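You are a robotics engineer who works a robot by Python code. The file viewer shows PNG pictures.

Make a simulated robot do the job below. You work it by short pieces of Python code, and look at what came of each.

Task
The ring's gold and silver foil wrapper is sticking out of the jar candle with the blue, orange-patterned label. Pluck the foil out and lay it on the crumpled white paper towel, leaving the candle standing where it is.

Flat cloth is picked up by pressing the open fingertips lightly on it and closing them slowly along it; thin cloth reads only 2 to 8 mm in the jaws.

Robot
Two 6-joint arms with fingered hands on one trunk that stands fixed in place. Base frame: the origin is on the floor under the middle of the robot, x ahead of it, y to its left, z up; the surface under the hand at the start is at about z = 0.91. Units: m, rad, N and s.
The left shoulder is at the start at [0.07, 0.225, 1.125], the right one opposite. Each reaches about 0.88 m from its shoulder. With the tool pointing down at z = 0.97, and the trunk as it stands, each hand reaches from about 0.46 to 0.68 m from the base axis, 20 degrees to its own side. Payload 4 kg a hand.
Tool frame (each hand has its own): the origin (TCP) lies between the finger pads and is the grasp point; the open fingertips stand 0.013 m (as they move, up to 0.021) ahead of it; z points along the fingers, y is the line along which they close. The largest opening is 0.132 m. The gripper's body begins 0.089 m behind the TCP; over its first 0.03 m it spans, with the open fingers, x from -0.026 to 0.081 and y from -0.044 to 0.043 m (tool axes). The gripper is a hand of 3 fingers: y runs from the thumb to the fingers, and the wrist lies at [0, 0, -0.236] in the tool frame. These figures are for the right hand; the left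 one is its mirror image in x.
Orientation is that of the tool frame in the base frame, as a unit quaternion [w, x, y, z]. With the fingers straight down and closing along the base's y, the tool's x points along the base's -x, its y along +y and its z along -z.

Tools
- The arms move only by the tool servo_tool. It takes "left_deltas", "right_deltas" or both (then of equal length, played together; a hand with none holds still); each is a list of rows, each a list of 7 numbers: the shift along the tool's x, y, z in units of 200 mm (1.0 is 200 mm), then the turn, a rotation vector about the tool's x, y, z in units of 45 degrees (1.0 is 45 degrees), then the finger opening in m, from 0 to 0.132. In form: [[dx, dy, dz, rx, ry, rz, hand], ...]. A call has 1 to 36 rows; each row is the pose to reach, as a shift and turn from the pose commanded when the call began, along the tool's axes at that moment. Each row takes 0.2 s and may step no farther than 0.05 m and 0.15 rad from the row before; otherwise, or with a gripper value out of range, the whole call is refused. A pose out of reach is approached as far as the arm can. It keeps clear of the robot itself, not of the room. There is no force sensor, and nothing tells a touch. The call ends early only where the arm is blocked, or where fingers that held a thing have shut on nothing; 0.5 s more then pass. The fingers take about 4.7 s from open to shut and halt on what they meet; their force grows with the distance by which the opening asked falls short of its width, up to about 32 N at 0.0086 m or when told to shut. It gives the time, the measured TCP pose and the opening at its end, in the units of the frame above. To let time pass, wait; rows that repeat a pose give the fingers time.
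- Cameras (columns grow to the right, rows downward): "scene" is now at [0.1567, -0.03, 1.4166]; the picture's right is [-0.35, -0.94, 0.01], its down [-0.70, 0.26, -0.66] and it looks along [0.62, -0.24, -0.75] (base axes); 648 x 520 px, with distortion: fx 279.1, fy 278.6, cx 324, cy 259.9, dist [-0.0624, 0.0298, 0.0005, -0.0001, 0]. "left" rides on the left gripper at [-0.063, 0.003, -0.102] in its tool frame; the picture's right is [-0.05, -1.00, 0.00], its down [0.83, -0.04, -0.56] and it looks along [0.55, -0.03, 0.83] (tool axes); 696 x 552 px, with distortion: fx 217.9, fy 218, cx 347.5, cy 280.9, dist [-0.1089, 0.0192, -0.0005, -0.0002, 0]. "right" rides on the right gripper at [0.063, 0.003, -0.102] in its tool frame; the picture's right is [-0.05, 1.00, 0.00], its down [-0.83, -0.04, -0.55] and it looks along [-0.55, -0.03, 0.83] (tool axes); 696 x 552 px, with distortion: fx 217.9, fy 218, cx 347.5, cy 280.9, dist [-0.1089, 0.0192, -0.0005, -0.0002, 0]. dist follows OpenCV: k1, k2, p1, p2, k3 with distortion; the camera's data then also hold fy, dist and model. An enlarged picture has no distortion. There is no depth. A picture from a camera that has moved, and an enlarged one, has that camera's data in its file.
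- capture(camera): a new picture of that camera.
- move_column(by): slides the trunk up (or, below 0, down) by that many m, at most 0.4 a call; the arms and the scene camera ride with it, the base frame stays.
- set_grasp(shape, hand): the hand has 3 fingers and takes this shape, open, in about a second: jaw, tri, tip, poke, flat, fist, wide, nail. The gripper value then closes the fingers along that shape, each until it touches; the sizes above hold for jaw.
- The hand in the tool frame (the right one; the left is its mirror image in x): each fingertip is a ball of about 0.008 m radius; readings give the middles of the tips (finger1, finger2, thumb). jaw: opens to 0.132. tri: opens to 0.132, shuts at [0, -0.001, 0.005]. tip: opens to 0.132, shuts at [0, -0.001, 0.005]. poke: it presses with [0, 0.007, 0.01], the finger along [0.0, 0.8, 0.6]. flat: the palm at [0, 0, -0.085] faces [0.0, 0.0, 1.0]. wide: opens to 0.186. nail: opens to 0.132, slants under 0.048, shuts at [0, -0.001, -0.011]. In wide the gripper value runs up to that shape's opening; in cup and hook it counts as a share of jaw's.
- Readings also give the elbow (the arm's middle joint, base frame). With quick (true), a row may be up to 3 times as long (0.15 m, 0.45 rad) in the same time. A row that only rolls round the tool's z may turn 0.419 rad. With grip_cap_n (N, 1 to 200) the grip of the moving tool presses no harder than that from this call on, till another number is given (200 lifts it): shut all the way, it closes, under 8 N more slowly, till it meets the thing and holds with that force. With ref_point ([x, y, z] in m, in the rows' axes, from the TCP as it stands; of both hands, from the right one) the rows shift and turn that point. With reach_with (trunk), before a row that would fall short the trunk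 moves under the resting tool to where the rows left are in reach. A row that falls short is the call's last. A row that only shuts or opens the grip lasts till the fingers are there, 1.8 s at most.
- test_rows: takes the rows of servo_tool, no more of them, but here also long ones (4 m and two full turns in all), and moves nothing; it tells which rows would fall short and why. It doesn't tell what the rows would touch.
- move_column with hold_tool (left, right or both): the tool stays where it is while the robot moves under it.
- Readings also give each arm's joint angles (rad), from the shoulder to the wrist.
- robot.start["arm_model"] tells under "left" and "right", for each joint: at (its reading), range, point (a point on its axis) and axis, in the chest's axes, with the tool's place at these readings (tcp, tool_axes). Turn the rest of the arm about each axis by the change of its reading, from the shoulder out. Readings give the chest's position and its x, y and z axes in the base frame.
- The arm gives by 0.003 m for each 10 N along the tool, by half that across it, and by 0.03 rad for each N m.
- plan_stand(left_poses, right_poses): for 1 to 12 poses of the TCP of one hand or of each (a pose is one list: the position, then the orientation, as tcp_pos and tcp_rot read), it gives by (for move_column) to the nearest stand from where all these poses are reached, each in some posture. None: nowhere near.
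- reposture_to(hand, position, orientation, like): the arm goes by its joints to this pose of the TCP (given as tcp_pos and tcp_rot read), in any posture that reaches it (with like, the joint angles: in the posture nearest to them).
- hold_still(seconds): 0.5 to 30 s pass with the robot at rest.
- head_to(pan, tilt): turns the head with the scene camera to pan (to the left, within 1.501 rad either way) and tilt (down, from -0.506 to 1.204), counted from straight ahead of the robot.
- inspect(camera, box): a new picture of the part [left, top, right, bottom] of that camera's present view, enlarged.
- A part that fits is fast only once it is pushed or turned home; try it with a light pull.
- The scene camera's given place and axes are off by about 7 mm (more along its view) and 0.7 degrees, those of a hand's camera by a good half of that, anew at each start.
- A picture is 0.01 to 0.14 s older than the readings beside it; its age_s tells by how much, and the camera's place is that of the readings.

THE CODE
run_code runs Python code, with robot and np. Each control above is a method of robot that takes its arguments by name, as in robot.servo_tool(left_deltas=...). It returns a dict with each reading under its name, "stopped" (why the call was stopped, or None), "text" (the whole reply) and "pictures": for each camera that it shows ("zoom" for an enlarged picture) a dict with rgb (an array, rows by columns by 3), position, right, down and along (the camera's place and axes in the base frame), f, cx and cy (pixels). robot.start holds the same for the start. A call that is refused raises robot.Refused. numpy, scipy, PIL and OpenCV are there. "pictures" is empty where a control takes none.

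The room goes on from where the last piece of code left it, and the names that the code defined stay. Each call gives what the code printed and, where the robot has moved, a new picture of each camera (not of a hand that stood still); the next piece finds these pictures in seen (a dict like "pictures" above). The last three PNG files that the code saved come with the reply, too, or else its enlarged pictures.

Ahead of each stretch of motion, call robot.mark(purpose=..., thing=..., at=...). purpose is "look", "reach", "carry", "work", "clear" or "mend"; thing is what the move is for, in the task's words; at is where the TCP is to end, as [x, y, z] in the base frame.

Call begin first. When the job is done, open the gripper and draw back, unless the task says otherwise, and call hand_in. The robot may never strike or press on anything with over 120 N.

Request:
begin()

```text
The code runs in /workdir/runs/start0.
time: 0.0
left_tcp_pos: [0.6691, 0.2247, 1.1212]
left_tcp_rot: [0.011, 0.0, 1.0, 0.0]
left_opening: 0.1317
left_shape: jaw
left_fingertips: [[-0.0115, 0.0735, 0.0057], [0.0119, 0.0742, 0.005], [0.0001, -0.075, 0.0035]]
left_joint angles: [2.349, 0.0, 0.0, 0.745, 0.0, -1.562, 1.571]
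left_elbow: [0.3214, 0.2249, 1.3297]
right_tcp_pos: [0.6679, -0.2254, 1.1207]
right_tcp_rot: [0.011, 0.0, 1.0, 0.0]
right_opening: 0.1318
right_shape: jaw
right_fingertips: [[0.0119, 0.0746, 0.0048], [-0.012, 0.0739, 0.0053], [-0.0005, -0.0753, 0.0033]]
right_joint angles: [2.349, 0.0, 0.0, 0.747, 0.0, -1.56, -1.571]
right_elbow: [0.3194, -0.2252, 1.3267]
trunk travel left (down, up): [-0.658, 0.182]
chest position: [0.0212, 0.0009, 1.1248]
chest axes: [[0.9998, 0.0, -0.0194], [0.0, 1.0, 0.0], [0.0194, 0.0, 0.9998]]
head pan, tilt: [-0.361, 0.826]
at 0 s; pictures: scene, right, left
```

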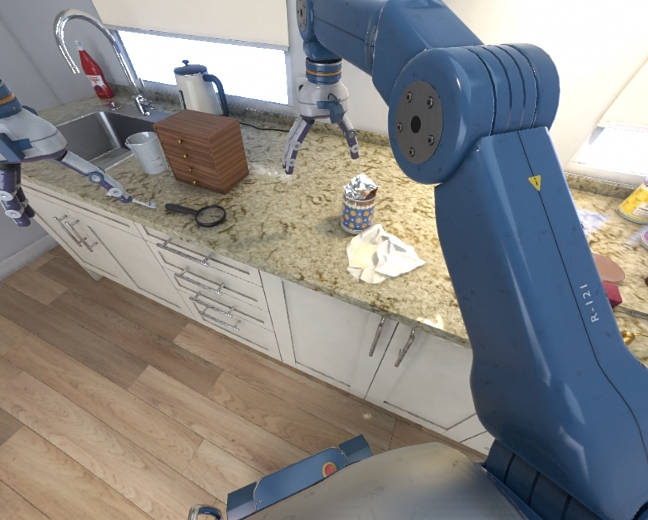

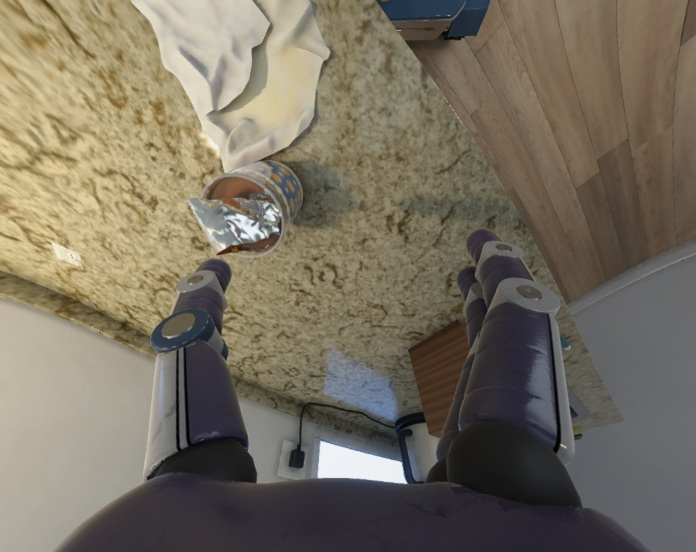

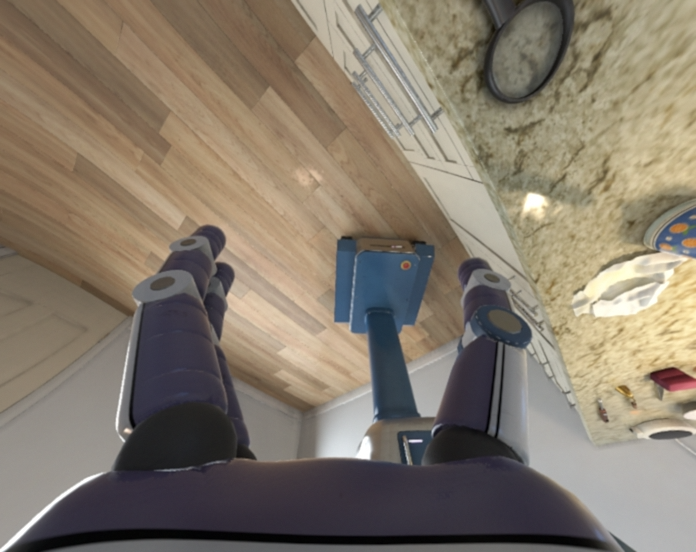

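```python
from PIL import Image
import cv2
print(robot.start.keys())
P0=robot.start['pictures']
for k,v in P0.items():
    print(k,{a:(b if a!='rgb' else b.shape) for a,b in v.items()})
z1=robot.inspect(camera='scene',box=[320,160,410,250])
z2=robot.inspect(camera='right',box=[170,140,330,280])
z3=robot.inspect(camera='scene',box=[300,150,450,300])
for n,z in (('z1',z1),('z2',z2),('z3',z3)):
    p=z['pictures']['zoom']
    print({a:(b if a!='rgb' else b.shape) for a,b in p.items()})
    Image.fromarray(p['rgb']).save(n+'.png')
print(z1['text'])
```

```text
dict_keys(['stopped', 'text', 'time', 'left_tcp_pos', 'left_tcp_rot', 'left_opening', 'left_shape', 'left_fingertips', 'left_joint angles', 'left_elbow', 'right_tcp_pos', 'right_tcp_rot', 'right_opening', 'right_shape', 'right_fingertips', 'right_joint angles', 'right_elbow', 'trunk travel left (down, up)', 'chest position', 'chest axes', 'head pan, tilt', 'pictures', 'arm_model'])
scene {'position': array([ 0.1567, -0.03  ,  1.4166]), 'right': array([-0.353 , -0.9356,  0.0068]), 'down': array([-0.701 ,  0.2597, -0.6642]), 'along': array([ 0.6197, -0.2393, -0.7475]), 'f': 279.1, 'cx': 324.0, 'cy': 259.9, 'fy': 278.6, 'dist': array([-0.0624,  0.0298,  0.0005, -0.0001,  0.    ]), 'model': 'radial', 'age_s': 0.039, 'rgb': (520, 648, 3)}
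right {'position': array([ 0.6036, -0.2214,  1.2206]), 'right': array([5.380e-02, 9.985e-01, 2.000e-04]), 'down': array([ 0.8182, -0.0442,  0.5733]), 'along': array([ 0.5724, -0.0307, -0.8194]), 'f': 217.9, 'cx': 347.5, 'cy': 280.9, 'fy': 218.0, 'dist': array([-0.1089,  0.0192, -0.0005, -0.0002,  0.    ]), 'model': 'radial', 'age_s': 0.049, 'rgb': (552, 696, 3)}
left {'position': array([0.7287, 0.2282, 1.2253]), 'right': array([ 5.160e-02, -9.987e-01, -2.000e-04]), 'down': array([-0.8435, -0.0437,  0.5352]), 'along': array([-0.5345, -0.0275, -0.8447]), 'f': 217.9, 'cx': 347.5, 'cy': 280.9, 'fy': 218.0, 'dist': array([-0.1089,  0.0192, -0.0005, -0.0002,  0.    ]), 'model': 'radial', 'age_s': 0.031, 'rgb': (552, 696, 3)}
{'position': array([ 0.1567, -0.03  ,  1.4166]), 'right': array([-0.353 , -0.9356,  0.0068]), 'down': array([-0.701 ,  0.2597, -0.6642]), 'along': array([ 0.6197, -0.2393, -0.7475]), 'f': 1584.9, 'cx': 87.8, 'cy': 576.0, 'age_s': 0.039, 'rgb': (520, 648, 3)}
{'position': array([ 0.6036, -0.2214,  1.2206]), 'right': array([5.380e-02, 9.985e-01, 2.000e-04]), 'down': array([ 0.8182, -0.0442,  0.5733]), 'along': array([ 0.5724, -0.0307, -0.8194]), 'f': 759.5, 'cx': 726.7, 'cy': 552.1, 'age_s': 0.049, 'rgb': (549, 696, 3)}
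{'position': array([ 0.1567, -0.03  ,  1.4166]), 'right': array([-0.353 , -0.9356,  0.0068]), 'down': array([-0.701 ,  0.2597, -0.6642]), 'along': array([ 0.6197, -0.2393, -0.7475]), 'f': 948.3, 'cx': 146.7, 'cy': 381.6, 'age_s': 0.039, 'rgb': (520, 648, 3)}
5.68 times; it has an f, cx and cy of its own
at 0 s; pictures: z1.png, z2.png, z3.png
```

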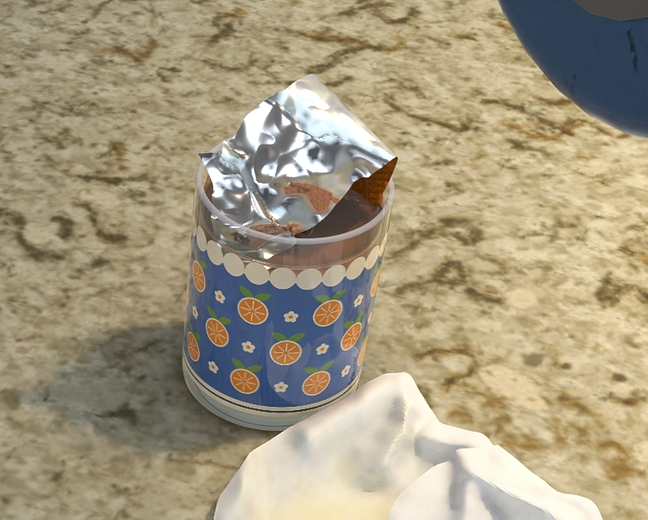

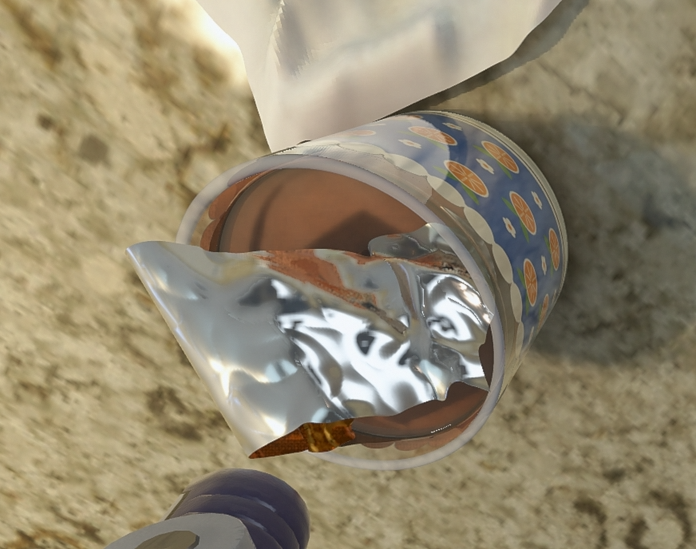

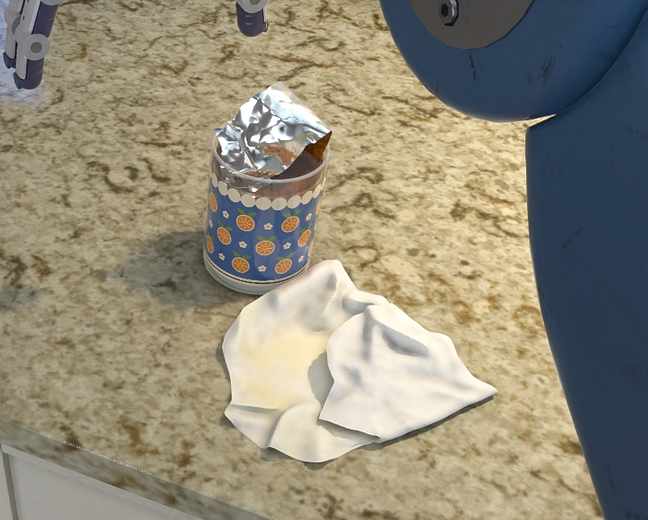

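```python
def ray(p,u,v):
    if 'dist' in p and p.get('dist') is not None:
        K=np.array([[p['f'],0,p['cx']],[0,p.get('fy',p['f']),p['cy']],[0,0,1]])
        x,y=cv2.undistortPointsIter(np.array([[[u,v]]],float),K,np.array(p['dist']),None,None,(3,100,1e-9))[0,0]
    else:
        x,y=(u-p['cx'])/p['f'],(v-p['cy'])/p['f']
    d=x*np.array(p['right'])+y*np.array(p['down'])+np.array(p['along'])
    return np.array(p['position']),d/np.linalg.norm(d)
def tri(*rs):
    A=np.zeros((3,3));b=np.zeros(3)
    for o,d in rs:
        M=np.eye(3)-np.outer(d,d);A+=M;b+=M@o
    X=np.linalg.solve(A,b)
    return X,[round(float(np.linalg.norm(np.cross(X-o,d))),4) for o,d in rs]
def onz(p,u,v,z):
    o,d=ray(p,u,v);return o+d*(z-o[2])/d[2]
def proj(p,X):
    X=np.atleast_2d(X)-np.array(p['position'])
    c=np.stack([X@np.array(p['right']),X@np.array(p['down']),X@np.array(p['along'])],1)
    K=np.array([[p['f'],0,p['cx']],[0,p.get('fy',p['f']),p['cy']],[0,0,1]])
    return cv2.projectPoints(c,np.zeros(3),np.zeros(3),K,np.array(p.get('dist',np.zeros(5)),float))[0][:,0]
np.set_printoptions(precision=4,suppress=True)
Z1,Z2,Z3=[z['pictures']['zoom'] for z in (z1,z2,z3)]
for a,b in [((397,157),(127,246)),((312,74),(250,458)),((199,153),(490,390)),((199,153),(493,314)),((285,256),(370,245)),((240,250),(430,224))]:
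    print(a,b,tri(ray(Z1,*a),ray(Z2,*b)))
# rim fit
from scipy.optimize import least_squares
r1=[(198,185),(210,210),(240,231),(290,241),(330,239),(365,228),(388,207),(393,188)]
r2=[(182,235),(200,198),(240,170),(290,160),(350,170),(400,195),(450,240),(485,295),(498,350),(490,405),(460,448),(410,465),(360,463)]
def res(q):
    cx,cy,z,r=q
    return [np.linalg.norm(onz(Z1,u,v,z)[:2]-[cx,cy])-r for u,v in r1]+[np.linalg.norm(onz(Z2,u,v,z)[:2]-[cx,cy])-r for u,v in r2]
s=least_squares(res,[0.65,-0.33,1.0,0.04]);print(s.x,s.fun)
for uv in [(330,261),(222,345),(226,413),(310,462),(378,441),(497,391),(445,335),(290,360),(380,370)]:
    print(uv,onz(Z3,*uv,0.915))
print(onz(Z1,275,431,0.91),onz(Z2,567,260,0.91))
z4=robot.inspect(camera='scene',box=[338,168,384,208])
z5=robot.inspect(camera='right',box=[180,170,300,265])
z6=robot.inspect(camera='left',box=[556,170,696,330])
for n,z in (('z4',z4),('z5',z5),('z6',z6)):
    Image.fromarray(z['pictures']['zoom']['rgb']).save(n+'.png')
```

```text
(397, 157) (127, 246) (array([ 0.6368, -0.3519,  1.0457]), [0.0023, 0.0023])
(312, 74) (250, 458) (array([ 0.6802, -0.3327,  1.0636]), [0.003, 0.003])
(199, 153) (490, 390) (array([ 0.6789, -0.2833,  1.0362]), [0.0032, 0.0032])
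(199, 153) (493, 314) (array([ 0.6543, -0.2719,  1.0541]), [0.0035, 0.0035])
(285, 256) (370, 245) (array([ 0.6505, -0.3174,  0.9962]), [0.0063, 0.0063])
(240, 250) (430, 224) (array([ 0.6439, -0.293 ,  1.0102]), [0.0073, 0.0073])
[ 0.6669 -0.325   1.0181  0.0411] [ 0.0045  0.0047  0.0042  0.0009 -0.0009 -0.002  -0.0028 -0.0026  0.0034
  0.003   0.0018  0.0006 -0.0007 -0.0018 -0.003  -0.0034 -0.0034 -0.0024
 -0.0003 -0.      0.0003]
(330, 261) [ 0.6423 -0.3735  0.915 ]
(222, 345) [ 0.587 -0.255  0.915]
(226, 413) [ 0.5266 -0.2315  0.915 ]
(310, 462) [ 0.4688 -0.2665  0.915 ]
(378, 441) [ 0.4686 -0.3174  0.915 ]
(497, 391) [ 0.4786 -0.4187  0.915 ]
(445, 335) [ 0.5389 -0.4145  0.915 ]
(290, 360) [ 0.5561 -0.2952  0.915 ]
(380, 370) [ 0.5248 -0.3514  0.915 ]
[ 0.631  -0.3059  0.91  ] [ 0.6772 -0.2882  0.91  ]
at 0 s; pictures: z4.png, z5.png, z6.png
```

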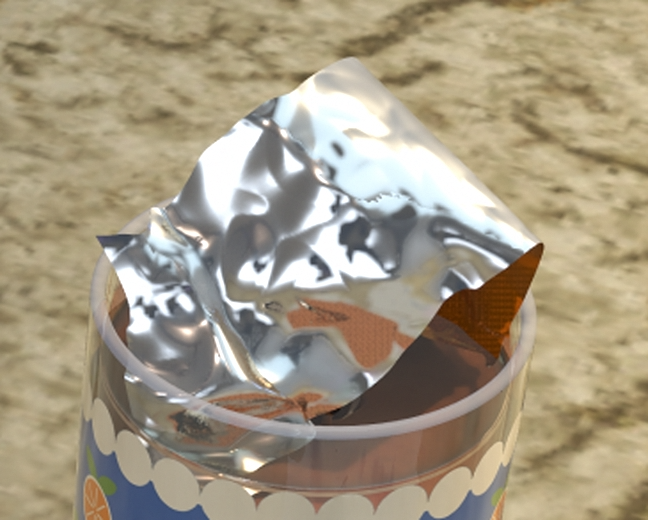

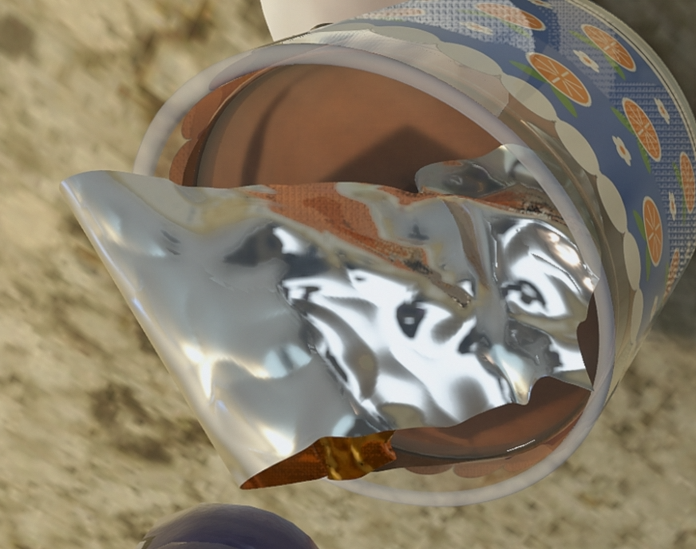

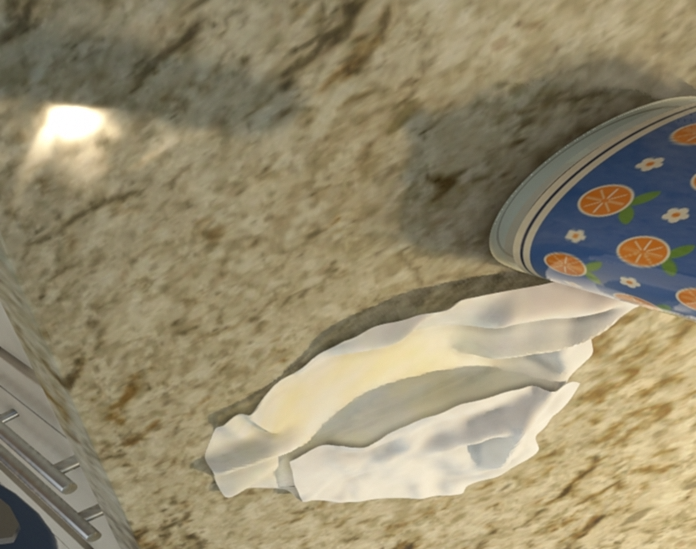

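```python
from scipy.spatial.transform import Rotation as Rot
def Rq(q): return Rot.from_quat([q[1],q[2],q[3],q[0]]).as_matrix()
S=robot.start
def tips(S,h='right'):
    return np.array(S[h+'_tcp_pos'])+np.array(S[h+'_fingertips'])@Rq(S[h+'_tcp_rot']).T
T=tips(S);print(T)
print(proj(P0['scene'],T),proj(P0['right'],T))
def draw_tips(p,T,r=0.008):
    im=p['rgb'].copy()
    for X in T:
        d=X-np.array(p['position']);d/=np.linalg.norm(d)
        a=np.cross(d,[0.3,0.2,1]);a/=np.linalg.norm(a);b=np.cross(d,a)
        pts=proj(p,np.array([X+r*(np.cos(t)*a+np.sin(t)*b) for t in np.linspace(0,2*np.pi,40)]))
        cv2.polylines(im,[np.round(pts).astype(np.int32)],True,(255,0,0),1)
    return im
a=robot.inspect(camera='scene',box=[270,110,380,195])['pictures']['zoom']
b=robot.inspect(camera='right',box=[170,230,270,310])['pictures']['zoom']
c=robot.inspect(camera='right',box=[430,215,540,305])['pictures']['zoom']
for n,p in (('a',a),('b',b),('c',c)): Image.fromarray(draw_tips(p,T)).save(n+'.png')
```

```text
[[ 0.6561 -0.1508  1.1156]
 [ 0.68   -0.1515  1.1157]
 [ 0.6685 -0.3007  1.1174]]
[[291.8705 170.7765]
 [289.0045 165.0638]
 [356.2137 154.9644]] [[481.427  243.6792]
 [469.3149 279.6641]
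 [219.5703 276.5085]]
at 0 s; pictures: a.png, b.png, c.png
```

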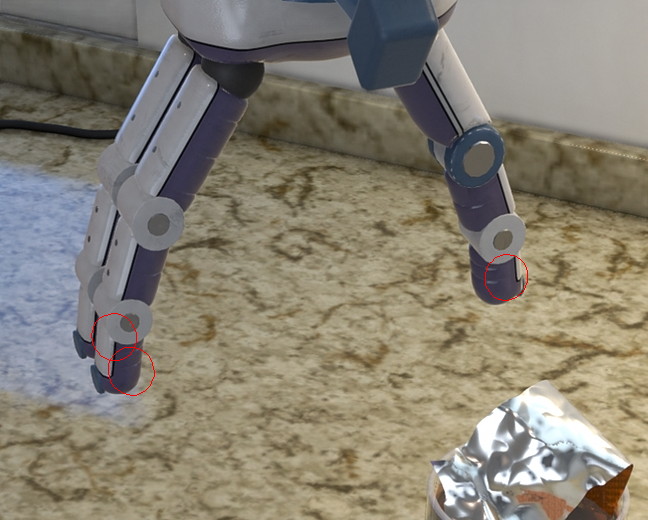

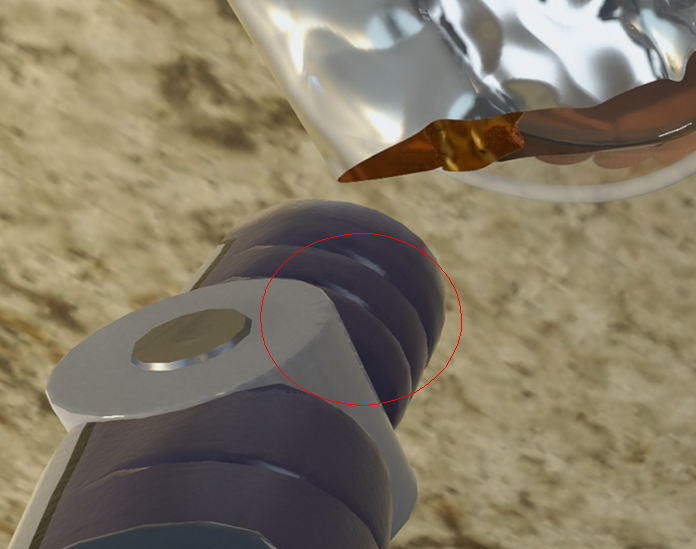

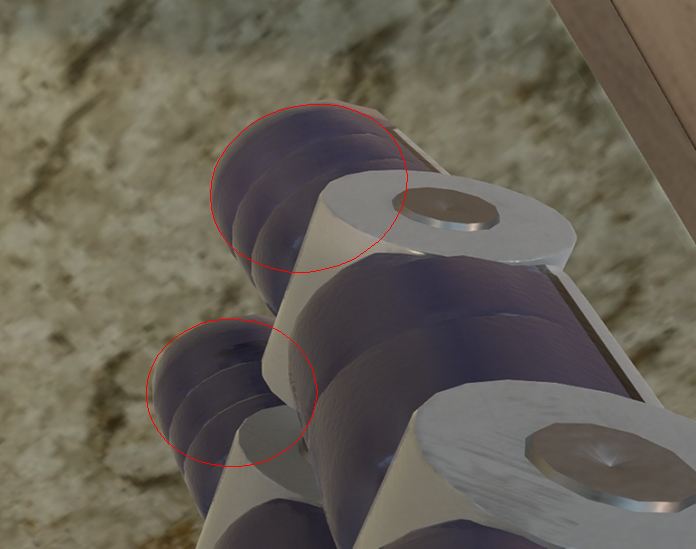

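```python
Z4,Z5=z4['pictures']['zoom'],z5['pictures']['zoom']
def adj(p,q):
    R=Rot.from_rotvec(q[3:6]).as_matrix();p=dict(p)
    p['position']=np.array(p['position'])+q[:3]
    for k in('right','down','along'):p[k]=R@np.array(p[k])
    return p
def grid(p,name,sc=2,step=50):
    im=cv2.resize(p['rgb'],None,fx=sc,fy=sc,interpolation=cv2.INTER_CUBIC)
    for x in range(0,p['rgb'].shape[1],step):
        for y in range(0,p['rgb'].shape[0],step):
            cv2.drawMarker(im,(x*sc,y*sc),(0,255,0),cv2.MARKER_CROSS,7,1)
        cv2.putText(im,str(x),(x*sc+2,14),0,0.45,(255,0,0),1)
    for y in range(step,p['rgb'].shape[0],step):cv2.putText(im,str(y),(2,y*sc-2),0,0.45,(255,0,0),1)
    Image.fromarray(im).save(name)
grid(Z4,'g4.png');grid(Z5,'g5.png')
Z7=robot.inspect(camera='right',box=[120,0,345,180])['pictures']['zoom'];grid(Z7,'g7.png')
```

```text
at 0 s; pictures: g4.png, g5.png, g7.png
```

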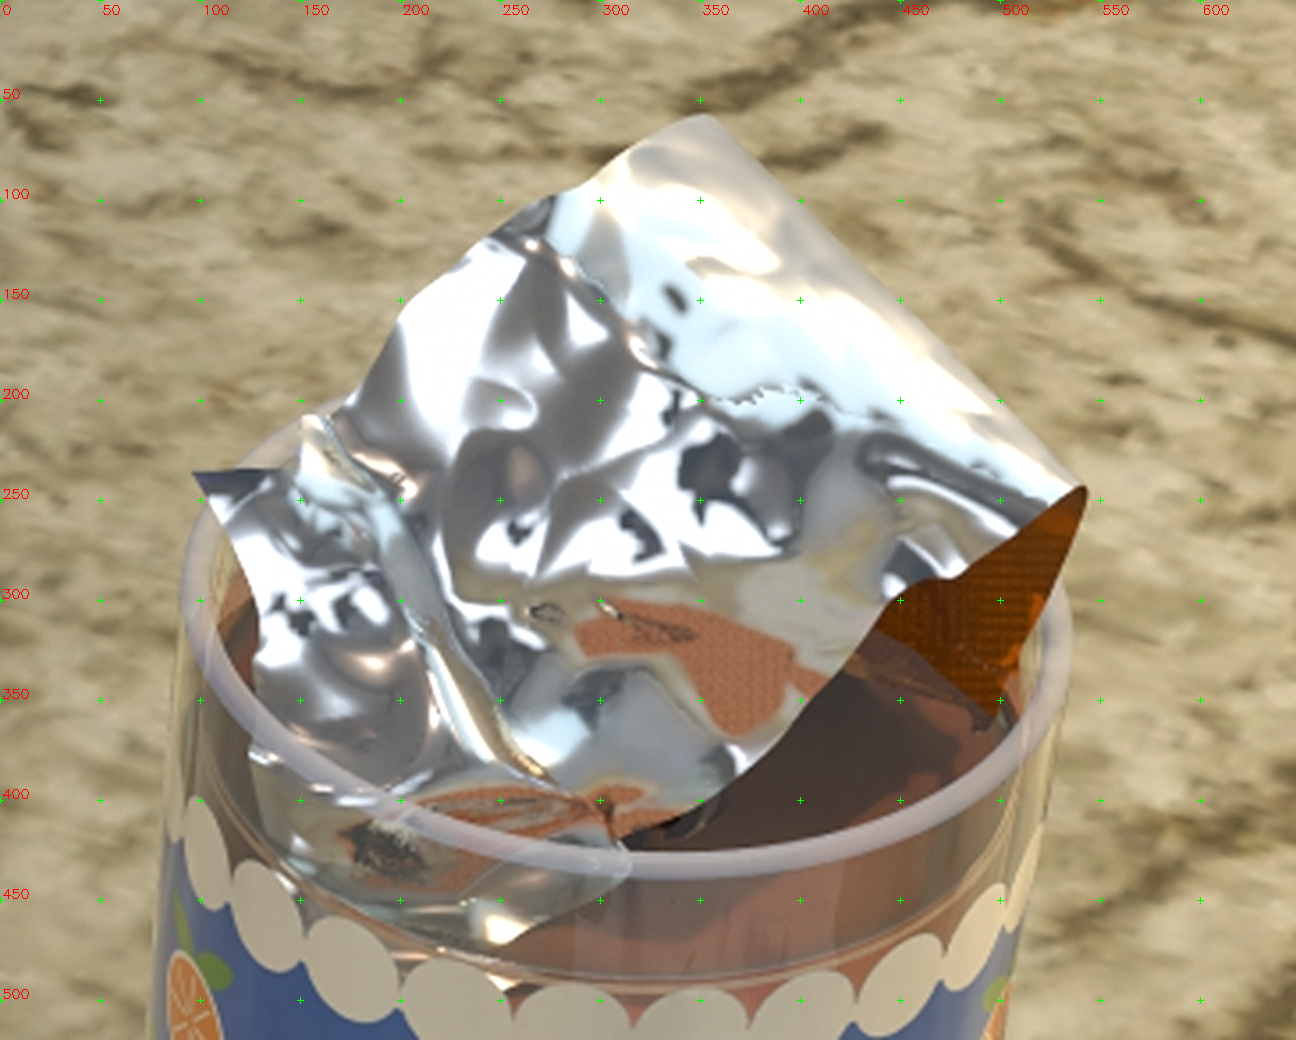

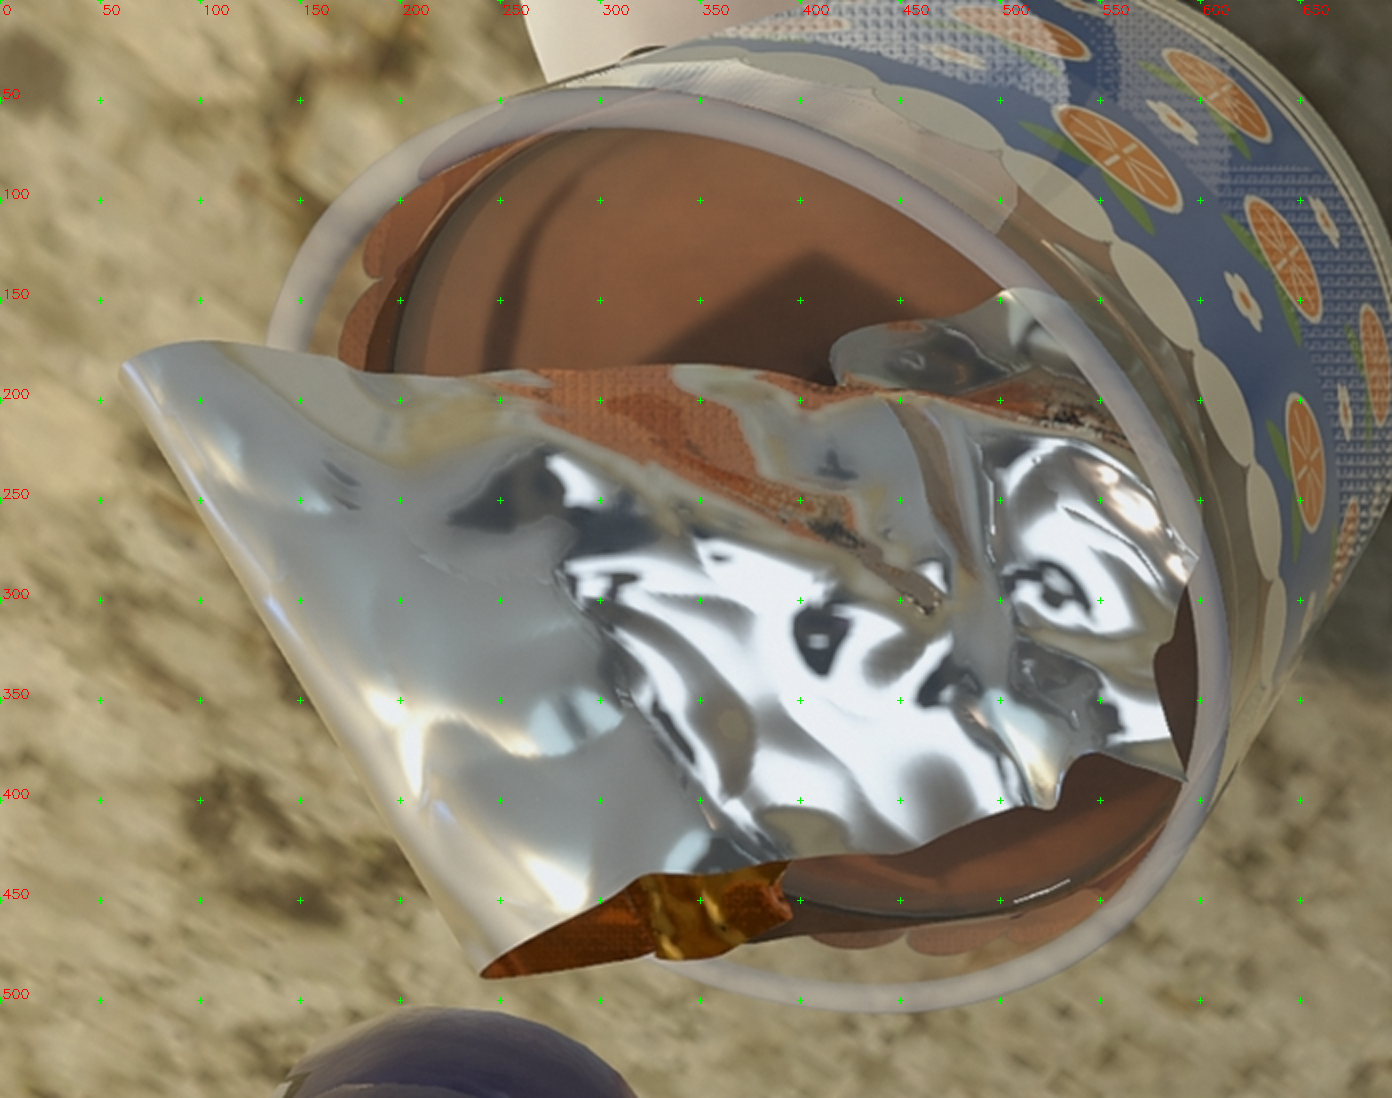

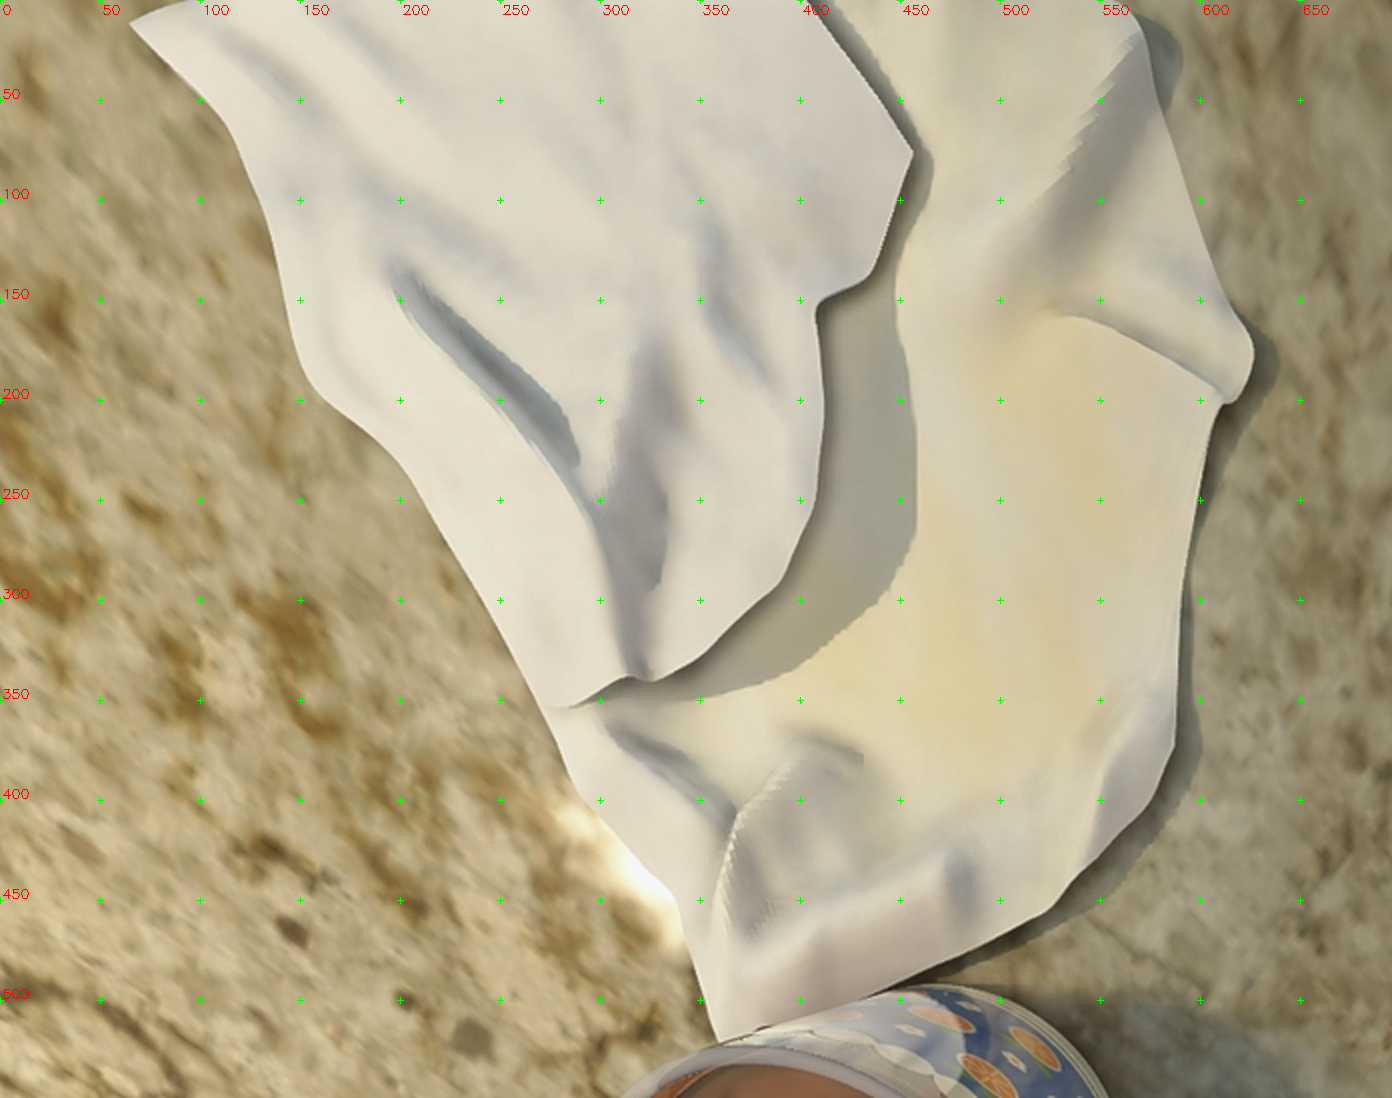

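```python
corr={'A':((Z4,542,245),(Z5,61,185)),'B':((Z4,353,58),(Z5,241,487)),'C':((Z4,96,236),(Z5,593,390)),'D':((Z4,156,207),(Z5,524,404)),
 'E':((Z4,308,418),(Z5,418,192)),'F':((Z4,125,374),(Z5,598,279)),'G':((Z4,250,472),(Z5,505,145)),'H':((Z4,291,91),(Z5,320,438)),
 't1':((Z3,497,391),(Z7,65,11)),'t2':((Z3,319,418),(Z7,456,76)),'t3':((Z3,333,381),(Z7,409,153)),'t4':((Z3,228,403),(Z7,614,201)),'t5':((Z3,370,305),(Z7,326,340))}
rim4=[(96,300),(110,345),(150,380),(200,404),(250,420),(350,432),(400,427),(450,411),(500,380),(528,330)]
rim5=[(143,170),(165,122),(200,88),(250,62),(300,54),(350,57),(400,71),(450,97),(500,132),(550,185),(590,250),(606,330),(598,400),(560,460),(500,493),(450,499),(400,496)]
def rs(q,pr=False):
    qs,qr=q[:6],q[6:12];r=[]
    for k,((p1,u1,v1),(p2,u2,v2)) in corr.items():
        o1,d1=ray(adj(p1,qs),u1,v1);o2,d2=ray(adj(p2,qr),u2,v2)
        n=np.cross(d1,d2);n/=np.linalg.norm(n);r.append((o1-o2)@n/0.0007)
        if pr:print(k,tri((o1,d1),(o2,d2)))
    cx,cy,z,rr=q[12:]
    r+=[(np.linalg.norm(onz(adj(Z4,qs),u,v,z)[:2]-[cx,cy])-rr)/0.0007 for u,v in rim4]
    r+=[(np.linalg.norm(onz(adj(Z5,qr),u,v,z)[:2]-[cx,cy])-rr)/0.0007 for u,v in rim5]
    for p,qq,X,uv,sg in((a,qs,T[2],(496,280),.0015),(a,qs,T[0],(118,371),.0015),(b,qr,T[2],(335,296),.002),(c,qr,T[0],(309,187),.001),(c,qr,T[1],(232,390),.001)):
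        o,d=ray(adj(p,qq),*uv);r+=list(np.cross(X-o,d)/sg)
    r+=list(qs[:3]/0.005)+list(qs[3:]/0.008)+list(qr[:3]/0.003)+list(qr[3:]/0.005)
    return np.array(r)
s=least_squares(rs,np.r_[np.zeros(12),0.667,-0.325,1.018,0.04],loss='soft_l1',x_scale=0.003);print(s.x);print(rs(s.x,True))
qs,qr=s.x[:6],s.x[6:12]
```

```text
[ 0.0006 -0.0024 -0.0007 -0.0038  0.001  -0.0025  0.0013  0.001  -0.0014
 -0.0013 -0.002   0.0019  0.6687 -0.3271  1.0175  0.0413]
A (array([ 0.6406, -0.3578,  1.0408]), [0.0001, 0.0001])
B (array([ 0.6842, -0.3381,  1.0589]), [0.0001, 0.0001])
C (array([ 0.6807, -0.286 ,  1.034 ]), [0.0002, 0.0002])
D (array([ 0.6813, -0.2979,  1.0372]), [0.0002, 0.0002])
E (array([ 0.6529, -0.3205,  1.0031]), [0.0002, 0.0002])
F (array([ 0.6684, -0.2882,  1.0106]), [0.0001, 0.0001])
G (array([ 0.6462, -0.3045,  0.9988]), [0.0007, 0.0007])
H (array([ 0.6756, -0.3211,  1.0604]), [0.0001, 0.0001])
t1 (array([ 0.4771, -0.4232,  0.9166]), [0.0003, 0.0003])
t2 (array([ 0.498 , -0.2933,  0.9175]), [0.0001, 0.0001])
t3 (array([ 0.5177, -0.3131,  0.9269]), [0.0001, 0.0001])
t4 (array([ 0.5313, -0.2404,  0.9181]), [0.0001, 0.0001])
t5 (array([ 0.5672, -0.365 ,  0.936 ]), [0.0033, 0.0033])
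[-0.3531  0.174   0.4861 -0.6224  0.5013  0.4129 -2.0591  0.3477  0.7239
 -0.1535  0.1626  0.1578 -9.5423  0.6308  1.5127  0.4537 -0.8123 -0.9377
  0.1006  0.4226 -0.0093  0.1168  0.2193  0.2264  0.1109 -0.22   -0.0011
  0.0101  0.1499  0.0733 -0.4222 -0.2977 -0.3012  0.2472 -0.5171 -0.0057
  0.4753  0.2467 -0.6402 -0.6848 -0.0535  0.4694 -0.5136 -0.0959 -0.0199
 -0.1515  0.0709  0.5754 -0.4093  0.295  -0.4304 -0.1436  0.2715 -0.1081
  0.1249  0.1208 -0.4731 -0.1482 -0.4782  0.1274 -0.3184  0.441   0.3181
 -0.4523 -0.2663 -0.4091  0.3892]
at 0 s; pictures: none, as the robot has not moved
```

```python
A_=np.array([0.6406,-0.3578,1.0408]);B_=np.array([0.6842,-0.3381,1.0589])
u=(B_-A_)/np.linalg.norm(B_-A_);n=np.cross([0,0,1],u);n/=np.linalg.norm(n);w=np.cross(n,u);print(u,n,w)
def onpl(p,uv,X0,nn):
    o,d=ray(p,*uv);return o+d*((X0-o)@nn)/(d@nn)
Z4a,Z5a=adj(Z4,qs),adj(Z5,qr)
for nm,p,X0,pts in (('near gold',Z4a,A_,[(530,280),(512,322),(498,355)]),('near silver',Z4a,A_,[(510,265),(475,289),(447,299),(420,338),(385,375),(340,407)]),
   ('near silver r',Z5a,A_,[(100,171),(170,180),(250,186),(350,183),(418,192)]),
   ('far gold',Z5a,B_,[(290,484),(325,478),(360,476),(395,455)]),('far silver',Z5a,B_,[(280,462),(320,438),(395,430),(460,425),(524,404)]),('far silver s',Z4a,B_,[(320,71),(291,91),(245,117),(200,155),(175,200)])):
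    print(nm)
    for uv in pts:
        X=onpl(p,uv,X0,u);print('  ',uv,X,np.round([(X-X0)@n,(X-X0)@w],4))
```

```text
[0.8523 0.3851 0.3538] [-0.4118  0.9113  0.    ] [ 0.3225  0.1457 -0.9353]
near gold
   (530, 280) [ 0.6473 -0.3611  1.0283] [-0.0058  0.0134]
   (512, 322) [ 0.6545 -0.3636  1.0136] [-0.011   0.0291]
   (498, 355) [ 0.6605 -0.3657  1.0015] [-0.0153  0.042 ]
near silver
   (510, 265) [ 0.6364 -0.3489  1.0412] [ 0.0098 -0.0005]
   (475, 289) [ 0.6325 -0.3397  1.0407] [0.0198 0.0001]
   (447, 299) [ 0.6268 -0.3306  1.0443] [ 0.0305 -0.0038]
   (420, 338) [ 0.6296 -0.3279  1.0348] [0.0317 0.0064]
   (385, 375) [ 0.6294 -0.3216  1.0284] [0.0376 0.0133]
   (340, 407) [ 0.6248 -0.3103  1.0273] [0.0498 0.0145]
near silver r
   (100, 171) [ 0.6395 -0.3527  1.0379] [0.0051 0.0031]
   (170, 180) [ 0.6439 -0.3509  1.0254] [0.005  0.0164]
   (250, 186) [ 0.6487 -0.3474  1.0099] [0.0061 0.033 ]
   (350, 183) [ 0.6533 -0.3394  0.9902] [0.0115 0.0541]
   (418, 192) [ 0.6602 -0.336   0.9699] [0.0118 0.0758]
far gold
   (290, 484) [ 0.6914 -0.3403  1.0439] [-0.005   0.0161]
   (325, 478) [ 0.6954 -0.34    1.034 ] [-0.0064  0.0266]
   (360, 476) [ 0.7024 -0.3422  1.0196] [-0.0112  0.0421]
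   (395, 455) [ 0.6974 -0.3327  1.0212] [-0.0005  0.0403]
far silver
   (280, 462) [ 0.6791 -0.3287  1.0609] [ 0.0106 -0.0022]
   (320, 438) [ 0.675  -0.3204  1.0617] [ 0.0199 -0.003 ]
   (395, 430) [ 0.6835 -0.32    1.0409] [0.0168 0.0193]
   (460, 425) [ 0.6939 -0.3204  1.0163] [0.0121 0.0456]
   (524, 404) [ 0.6958 -0.3123  1.0029] [0.0187 0.0599]
far silver s
   (320, 71) [ 0.679  -0.3284  1.061 ] [ 0.011  -0.0023]
   (291, 91) [ 0.6762 -0.3213  1.0599] [ 0.0186 -0.0011]
   (245, 117) [ 0.6706 -0.3093  1.0603] [ 0.0318 -0.0015]
   (200, 155) [ 0.6678 -0.2994  1.0561] [0.042 0.003]
   (175, 200) [ 0.6713 -0.2969  1.0452] [0.0429 0.0147]
at 0 s; pictures: none, as the robot has not moved
```

```python
def dens(pts,k=30):
    pts=np.array(pts,float);return np.concatenate([np.linspace(pts[i],pts[i+1],k,endpoint=False) for i in range(len(pts)-1)])
def match(p1,c1,p2,c2,X0):
    c2=dens(c2);R2=[ray(p2,*x) for x in c2]
    for uv in c1:
        o1,d1=ray(p1,*uv);e=[]
        for o2,d2 in R2:
            nn=np.cross(d1,d2);e.append((o1-o2)@nn/np.linalg.norm(nn))
        e=np.array(e);idx=list(np.where(np.diff(np.sign(e)))[0]) or [np.argmin(abs(e))]
        for i in idx:
            X,er=tri((o1,d1),R2[i]);print(uv,c2[i].round(),X,'unw',np.round([(X-X0)@u,(X-X0)@n,(X-X0)@w],4),er[0])
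print('near');match(Z4a,[(525,254),(510,265),(475,289),(447,299),(420,338),(385,375),(340,407)],Z5a,[(61,185),(80,174),(100,171),(140,174),(170,180),(200,187),(250,186),(350,183),(418,192)],A_)
print('far');match(Z4a,[(320,71),(291,91),(245,117),(200,155),(175,200)],Z5a,[(241,487),(280,462),(320,438),(395,430),(460,425),(490,410),(524,404)],B_)
# silhouette planes for gold edges
for nm,p,X0,uv in(('near',Z4a,A_,(512,322)),('far',Z5a,B_,(325,478))):
    for du in(-0.012,-0.006,0,0.006,0.012):
        X=onpl(p,uv,X0+du*u,u);print(nm,du,X,np.round([(X-X0)@n,(X-X0)@w],4),'r',np.linalg.norm(X[:2]-s.x[12:14]).round(4))
```

```text
near
(525, 254) [ 81. 174.] [ 0.6392 -0.3536  1.0408] unw [0.0004 0.0044 0.0002] 0.0
(510, 265) [107. 172.] [ 0.6394 -0.3509  1.0389] unw [0.001  0.0067 0.0024] 0.0001
(475, 289) [168. 180.] [ 0.6423 -0.3461  1.033 ] unw [0.0032 0.01   0.0096] 0.0
(447, 299) [208. 187.] [ 0.6442 -0.3416  1.0306] unw [0.0057 0.0133 0.013 ] 0.0
(420, 338) [260. 186.] [ 0.6464 -0.3386  1.0213] unw [0.0054 0.0151 0.0229] 0.0002
(385, 375) [317. 184.] [ 0.6484 -0.3334  1.0128] unw [0.0061 0.019  0.0322] 0.0002
(340, 407) [382. 187.] [ 0.6511 -0.326   1.0053] unw [0.0087 0.0246 0.0412] 0.0
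far
(320, 71) [280. 462.] [ 0.6791 -0.3286  1.061 ] unw [ 0.      0.0108 -0.0022] 0.0001
(291, 91) [320. 438.] [ 0.6756 -0.3211  1.0604] unw [-0.0002  0.019  -0.0016] 0.0001
(245, 117) [388. 431.] [ 0.6769 -0.3128  1.0559] unw [0.0025 0.0261 0.0042] 0.0001
(200, 155) [456. 425.] [ 0.6803 -0.3059  1.0473] unw [0.005  0.031  0.0143] 0.0
(175, 200) [498. 409.] [ 0.6819 -0.3023  1.0375] unw [0.0042 0.0335 0.0244] 0.0
near -0.012 [ 0.6157 -0.3378  1.045 ] [ 0.0285 -0.009 ] r 0.054
near -0.006 [ 0.6351 -0.3507  1.0293] [0.0088 0.0101] r 0.041
near 0 [ 0.6545 -0.3636  1.0136] [-0.011   0.0291] r 0.0391
near 0.006 [ 0.6739 -0.3765  0.9979] [-0.0307  0.0481] r 0.0496
near 0.012 [ 0.6933 -0.3894  0.9822] [-0.0505  0.0672] r 0.067
far -0.012 [ 0.7269 -0.3817  0.9696] [-0.0573  0.091 ] r 0.0797
far -0.006 [ 0.7111 -0.3608  1.0018] [-0.0318  0.0588] r 0.0542
far 0 [ 0.6954 -0.34    1.034 ] [-0.0064  0.0266] r 0.0297
far 0.006 [ 0.6796 -0.3192  1.0663] [ 0.0191 -0.0056] r 0.0135
far 0.012 [ 0.6639 -0.2984  1.0985] [ 0.0445 -0.0378] r 0.0291
at 0 s; pictures: none, as the robot has not moved
```

```python
from scipy.spatial.transform import Slerp
R0=np.diag([-1.,1,-1])
def Rtool(yaw,rx=0,ry=0): return Rot.from_euler('z',yaw,degrees=True).as_matrix()@R0@Rot.from_euler('xy',[rx,ry],degrees=True).as_matrix()
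cmd={'p':np.array(S['right_tcp_pos']),'R':Rq(S['right_tcp_rot']),'g':0.132}
def to_rows(poses):
    return [list(cmd['R'].T@(p-cmd['p'])/0.2)+list(Rot.from_matrix(cmd['R'].T@R).as_rotvec()/(np.pi/4))+[float(g)] for p,R,g in poses]
def seg(p,R,g,N,frm=None,ease=True):
    p0,Ra,g0=frm or (cmd['p'],cmd['R'],cmd['g'])
    sl=Slerp([0,1],Rot.from_matrix([Ra,R]));out=[]
    for i in range(1,N+1):
        t=i/N;e=t*t*(3-2*t) if ease else t
        out.append((p0+(np.array(p)-p0)*e,sl(e).as_matrix(),g0+(g-g0)*t))
    return out
def go(poses,**kw):
    global last
    r=robot.servo_tool(right_deltas=[[float(x) for x in row] for row in to_rows(poses)],**kw)
    cmd['p'],cmd['R'],cmd['g']=poses[-1];last=r
    print(r['stopped'],r['time'],r['right_tcp_pos'],r['right_tcp_rot'],r['right_opening'],r['right_fingertips'],r['right_joint angles'])
    print('err',np.array(r['right_tcp_pos'])-cmd['p'],Rot.from_matrix(cmd['R'].T@Rq(r['right_tcp_rot'])).as_rotvec())
    return r
Rg=Rtool(33)
way=[(np.array(p),Rg,0.07) for p in([0.666,-0.337,1.095],[0.666,-0.337,1.038],[0.666,-0.337,1.10],[0.54,-0.32,1.09],[0.54,-0.32,0.96])]
print(robot.test_rows(right_deltas=[[float(x) for x in r] for r in to_rows(way)])['text'])
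print(S['arm_model']['right'])
```

```text
every row is in reach
right fingertips at the last pose, as now bent (base frame): [[0.49, -0.264, 0.954], [0.51, -0.251, 0.954], [0.581, -0.383, 0.956]]
{'at': [2.34991, 0.00017, 0.0, 0.7477, -0.0007, -1.56085, -1.57027], 'range': [[-1.15192, 2.96706], [-0.40143, 2.56563], [0.0, 0.0], [0.03491, 2.51327], [-2.86234, 2.86234], [-2.00713, 2.00713], [-3.00197, 3.00197]], 'point': [[0.0482, -0.155, 0.0014], [0.0482, -0.225, 0.0014], [0.1158, -0.225, 0.0707], [0.2948, -0.2251, 0.2115], [0.3947, -0.2251, 0.2466], [0.6103, -0.2251, 0.2575], [0.6136, -0.2251, 0.2026]], 'axis': [[0.0, -1.0, 0.0], [0.7163, 0.0, -0.6978], [0.0, 0.0, 0.0], [0.0001, 1.0, 0.0001], [0.9987, -0.0001, 0.0506], [-0.0001, -1.0, 0.0005], [0.0606, -0.0005, -0.9982]], 'slides': [False, False, False, False, False, False, False], 'tcp': [0.6246, -0.2252, 0.0216], 'tool_axes': [[-0.9982, 0.0006, -0.0606], [0.0006, 1.0, -0.0005], [0.0606, -0.0005, -0.9982]]}
at 0 s; pictures: scene
```

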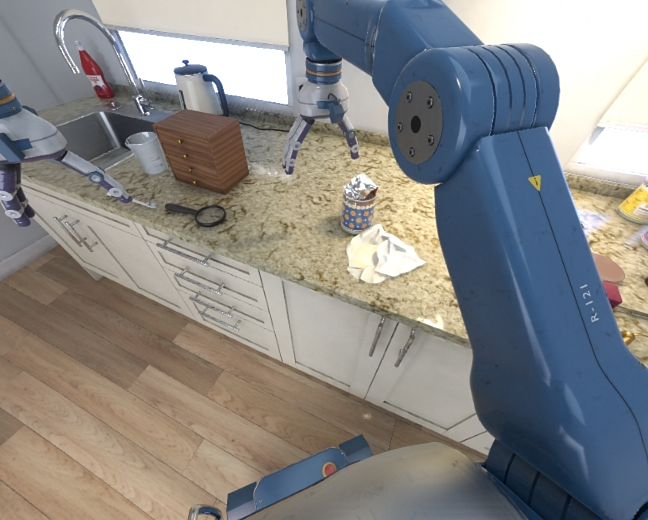

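```python
robot.mark(purpose='reach',thing='gold and silver foil wrapper',at=[0.666,-0.337,1.038])
r=go(seg([0.666,-0.337,1.097],Rg,0.072,10))
H1=robot.inspect(camera='right',box=[270,160,430,310])['pictures']['zoom']
H2=robot.inspect(camera='scene',box=[315,130,415,240])['pictures']['zoom']
grid(H1,'h1.png');Image.fromarray(draw_tips(adj(H2,qs),tips(r))).save('h2.png')
```

```text
None 3.2 [0.6652, -0.3375, 1.0989] [0.003, -0.284, 0.959, 0.002] 0.0715 [[0.012, 0.0429, 0.0051], [-0.0125, 0.0429, 0.0052], [0.0003, -0.045, 0.004]] [2.297, 0.195, 0.0, 0.696, -0.122, -1.569, -2.297]
err [-0.0008 -0.0005  0.0019] [-0.0021 -0.0069  0.0001]
at 3 s; pictures: scene, right, h1.png, h2.png
```

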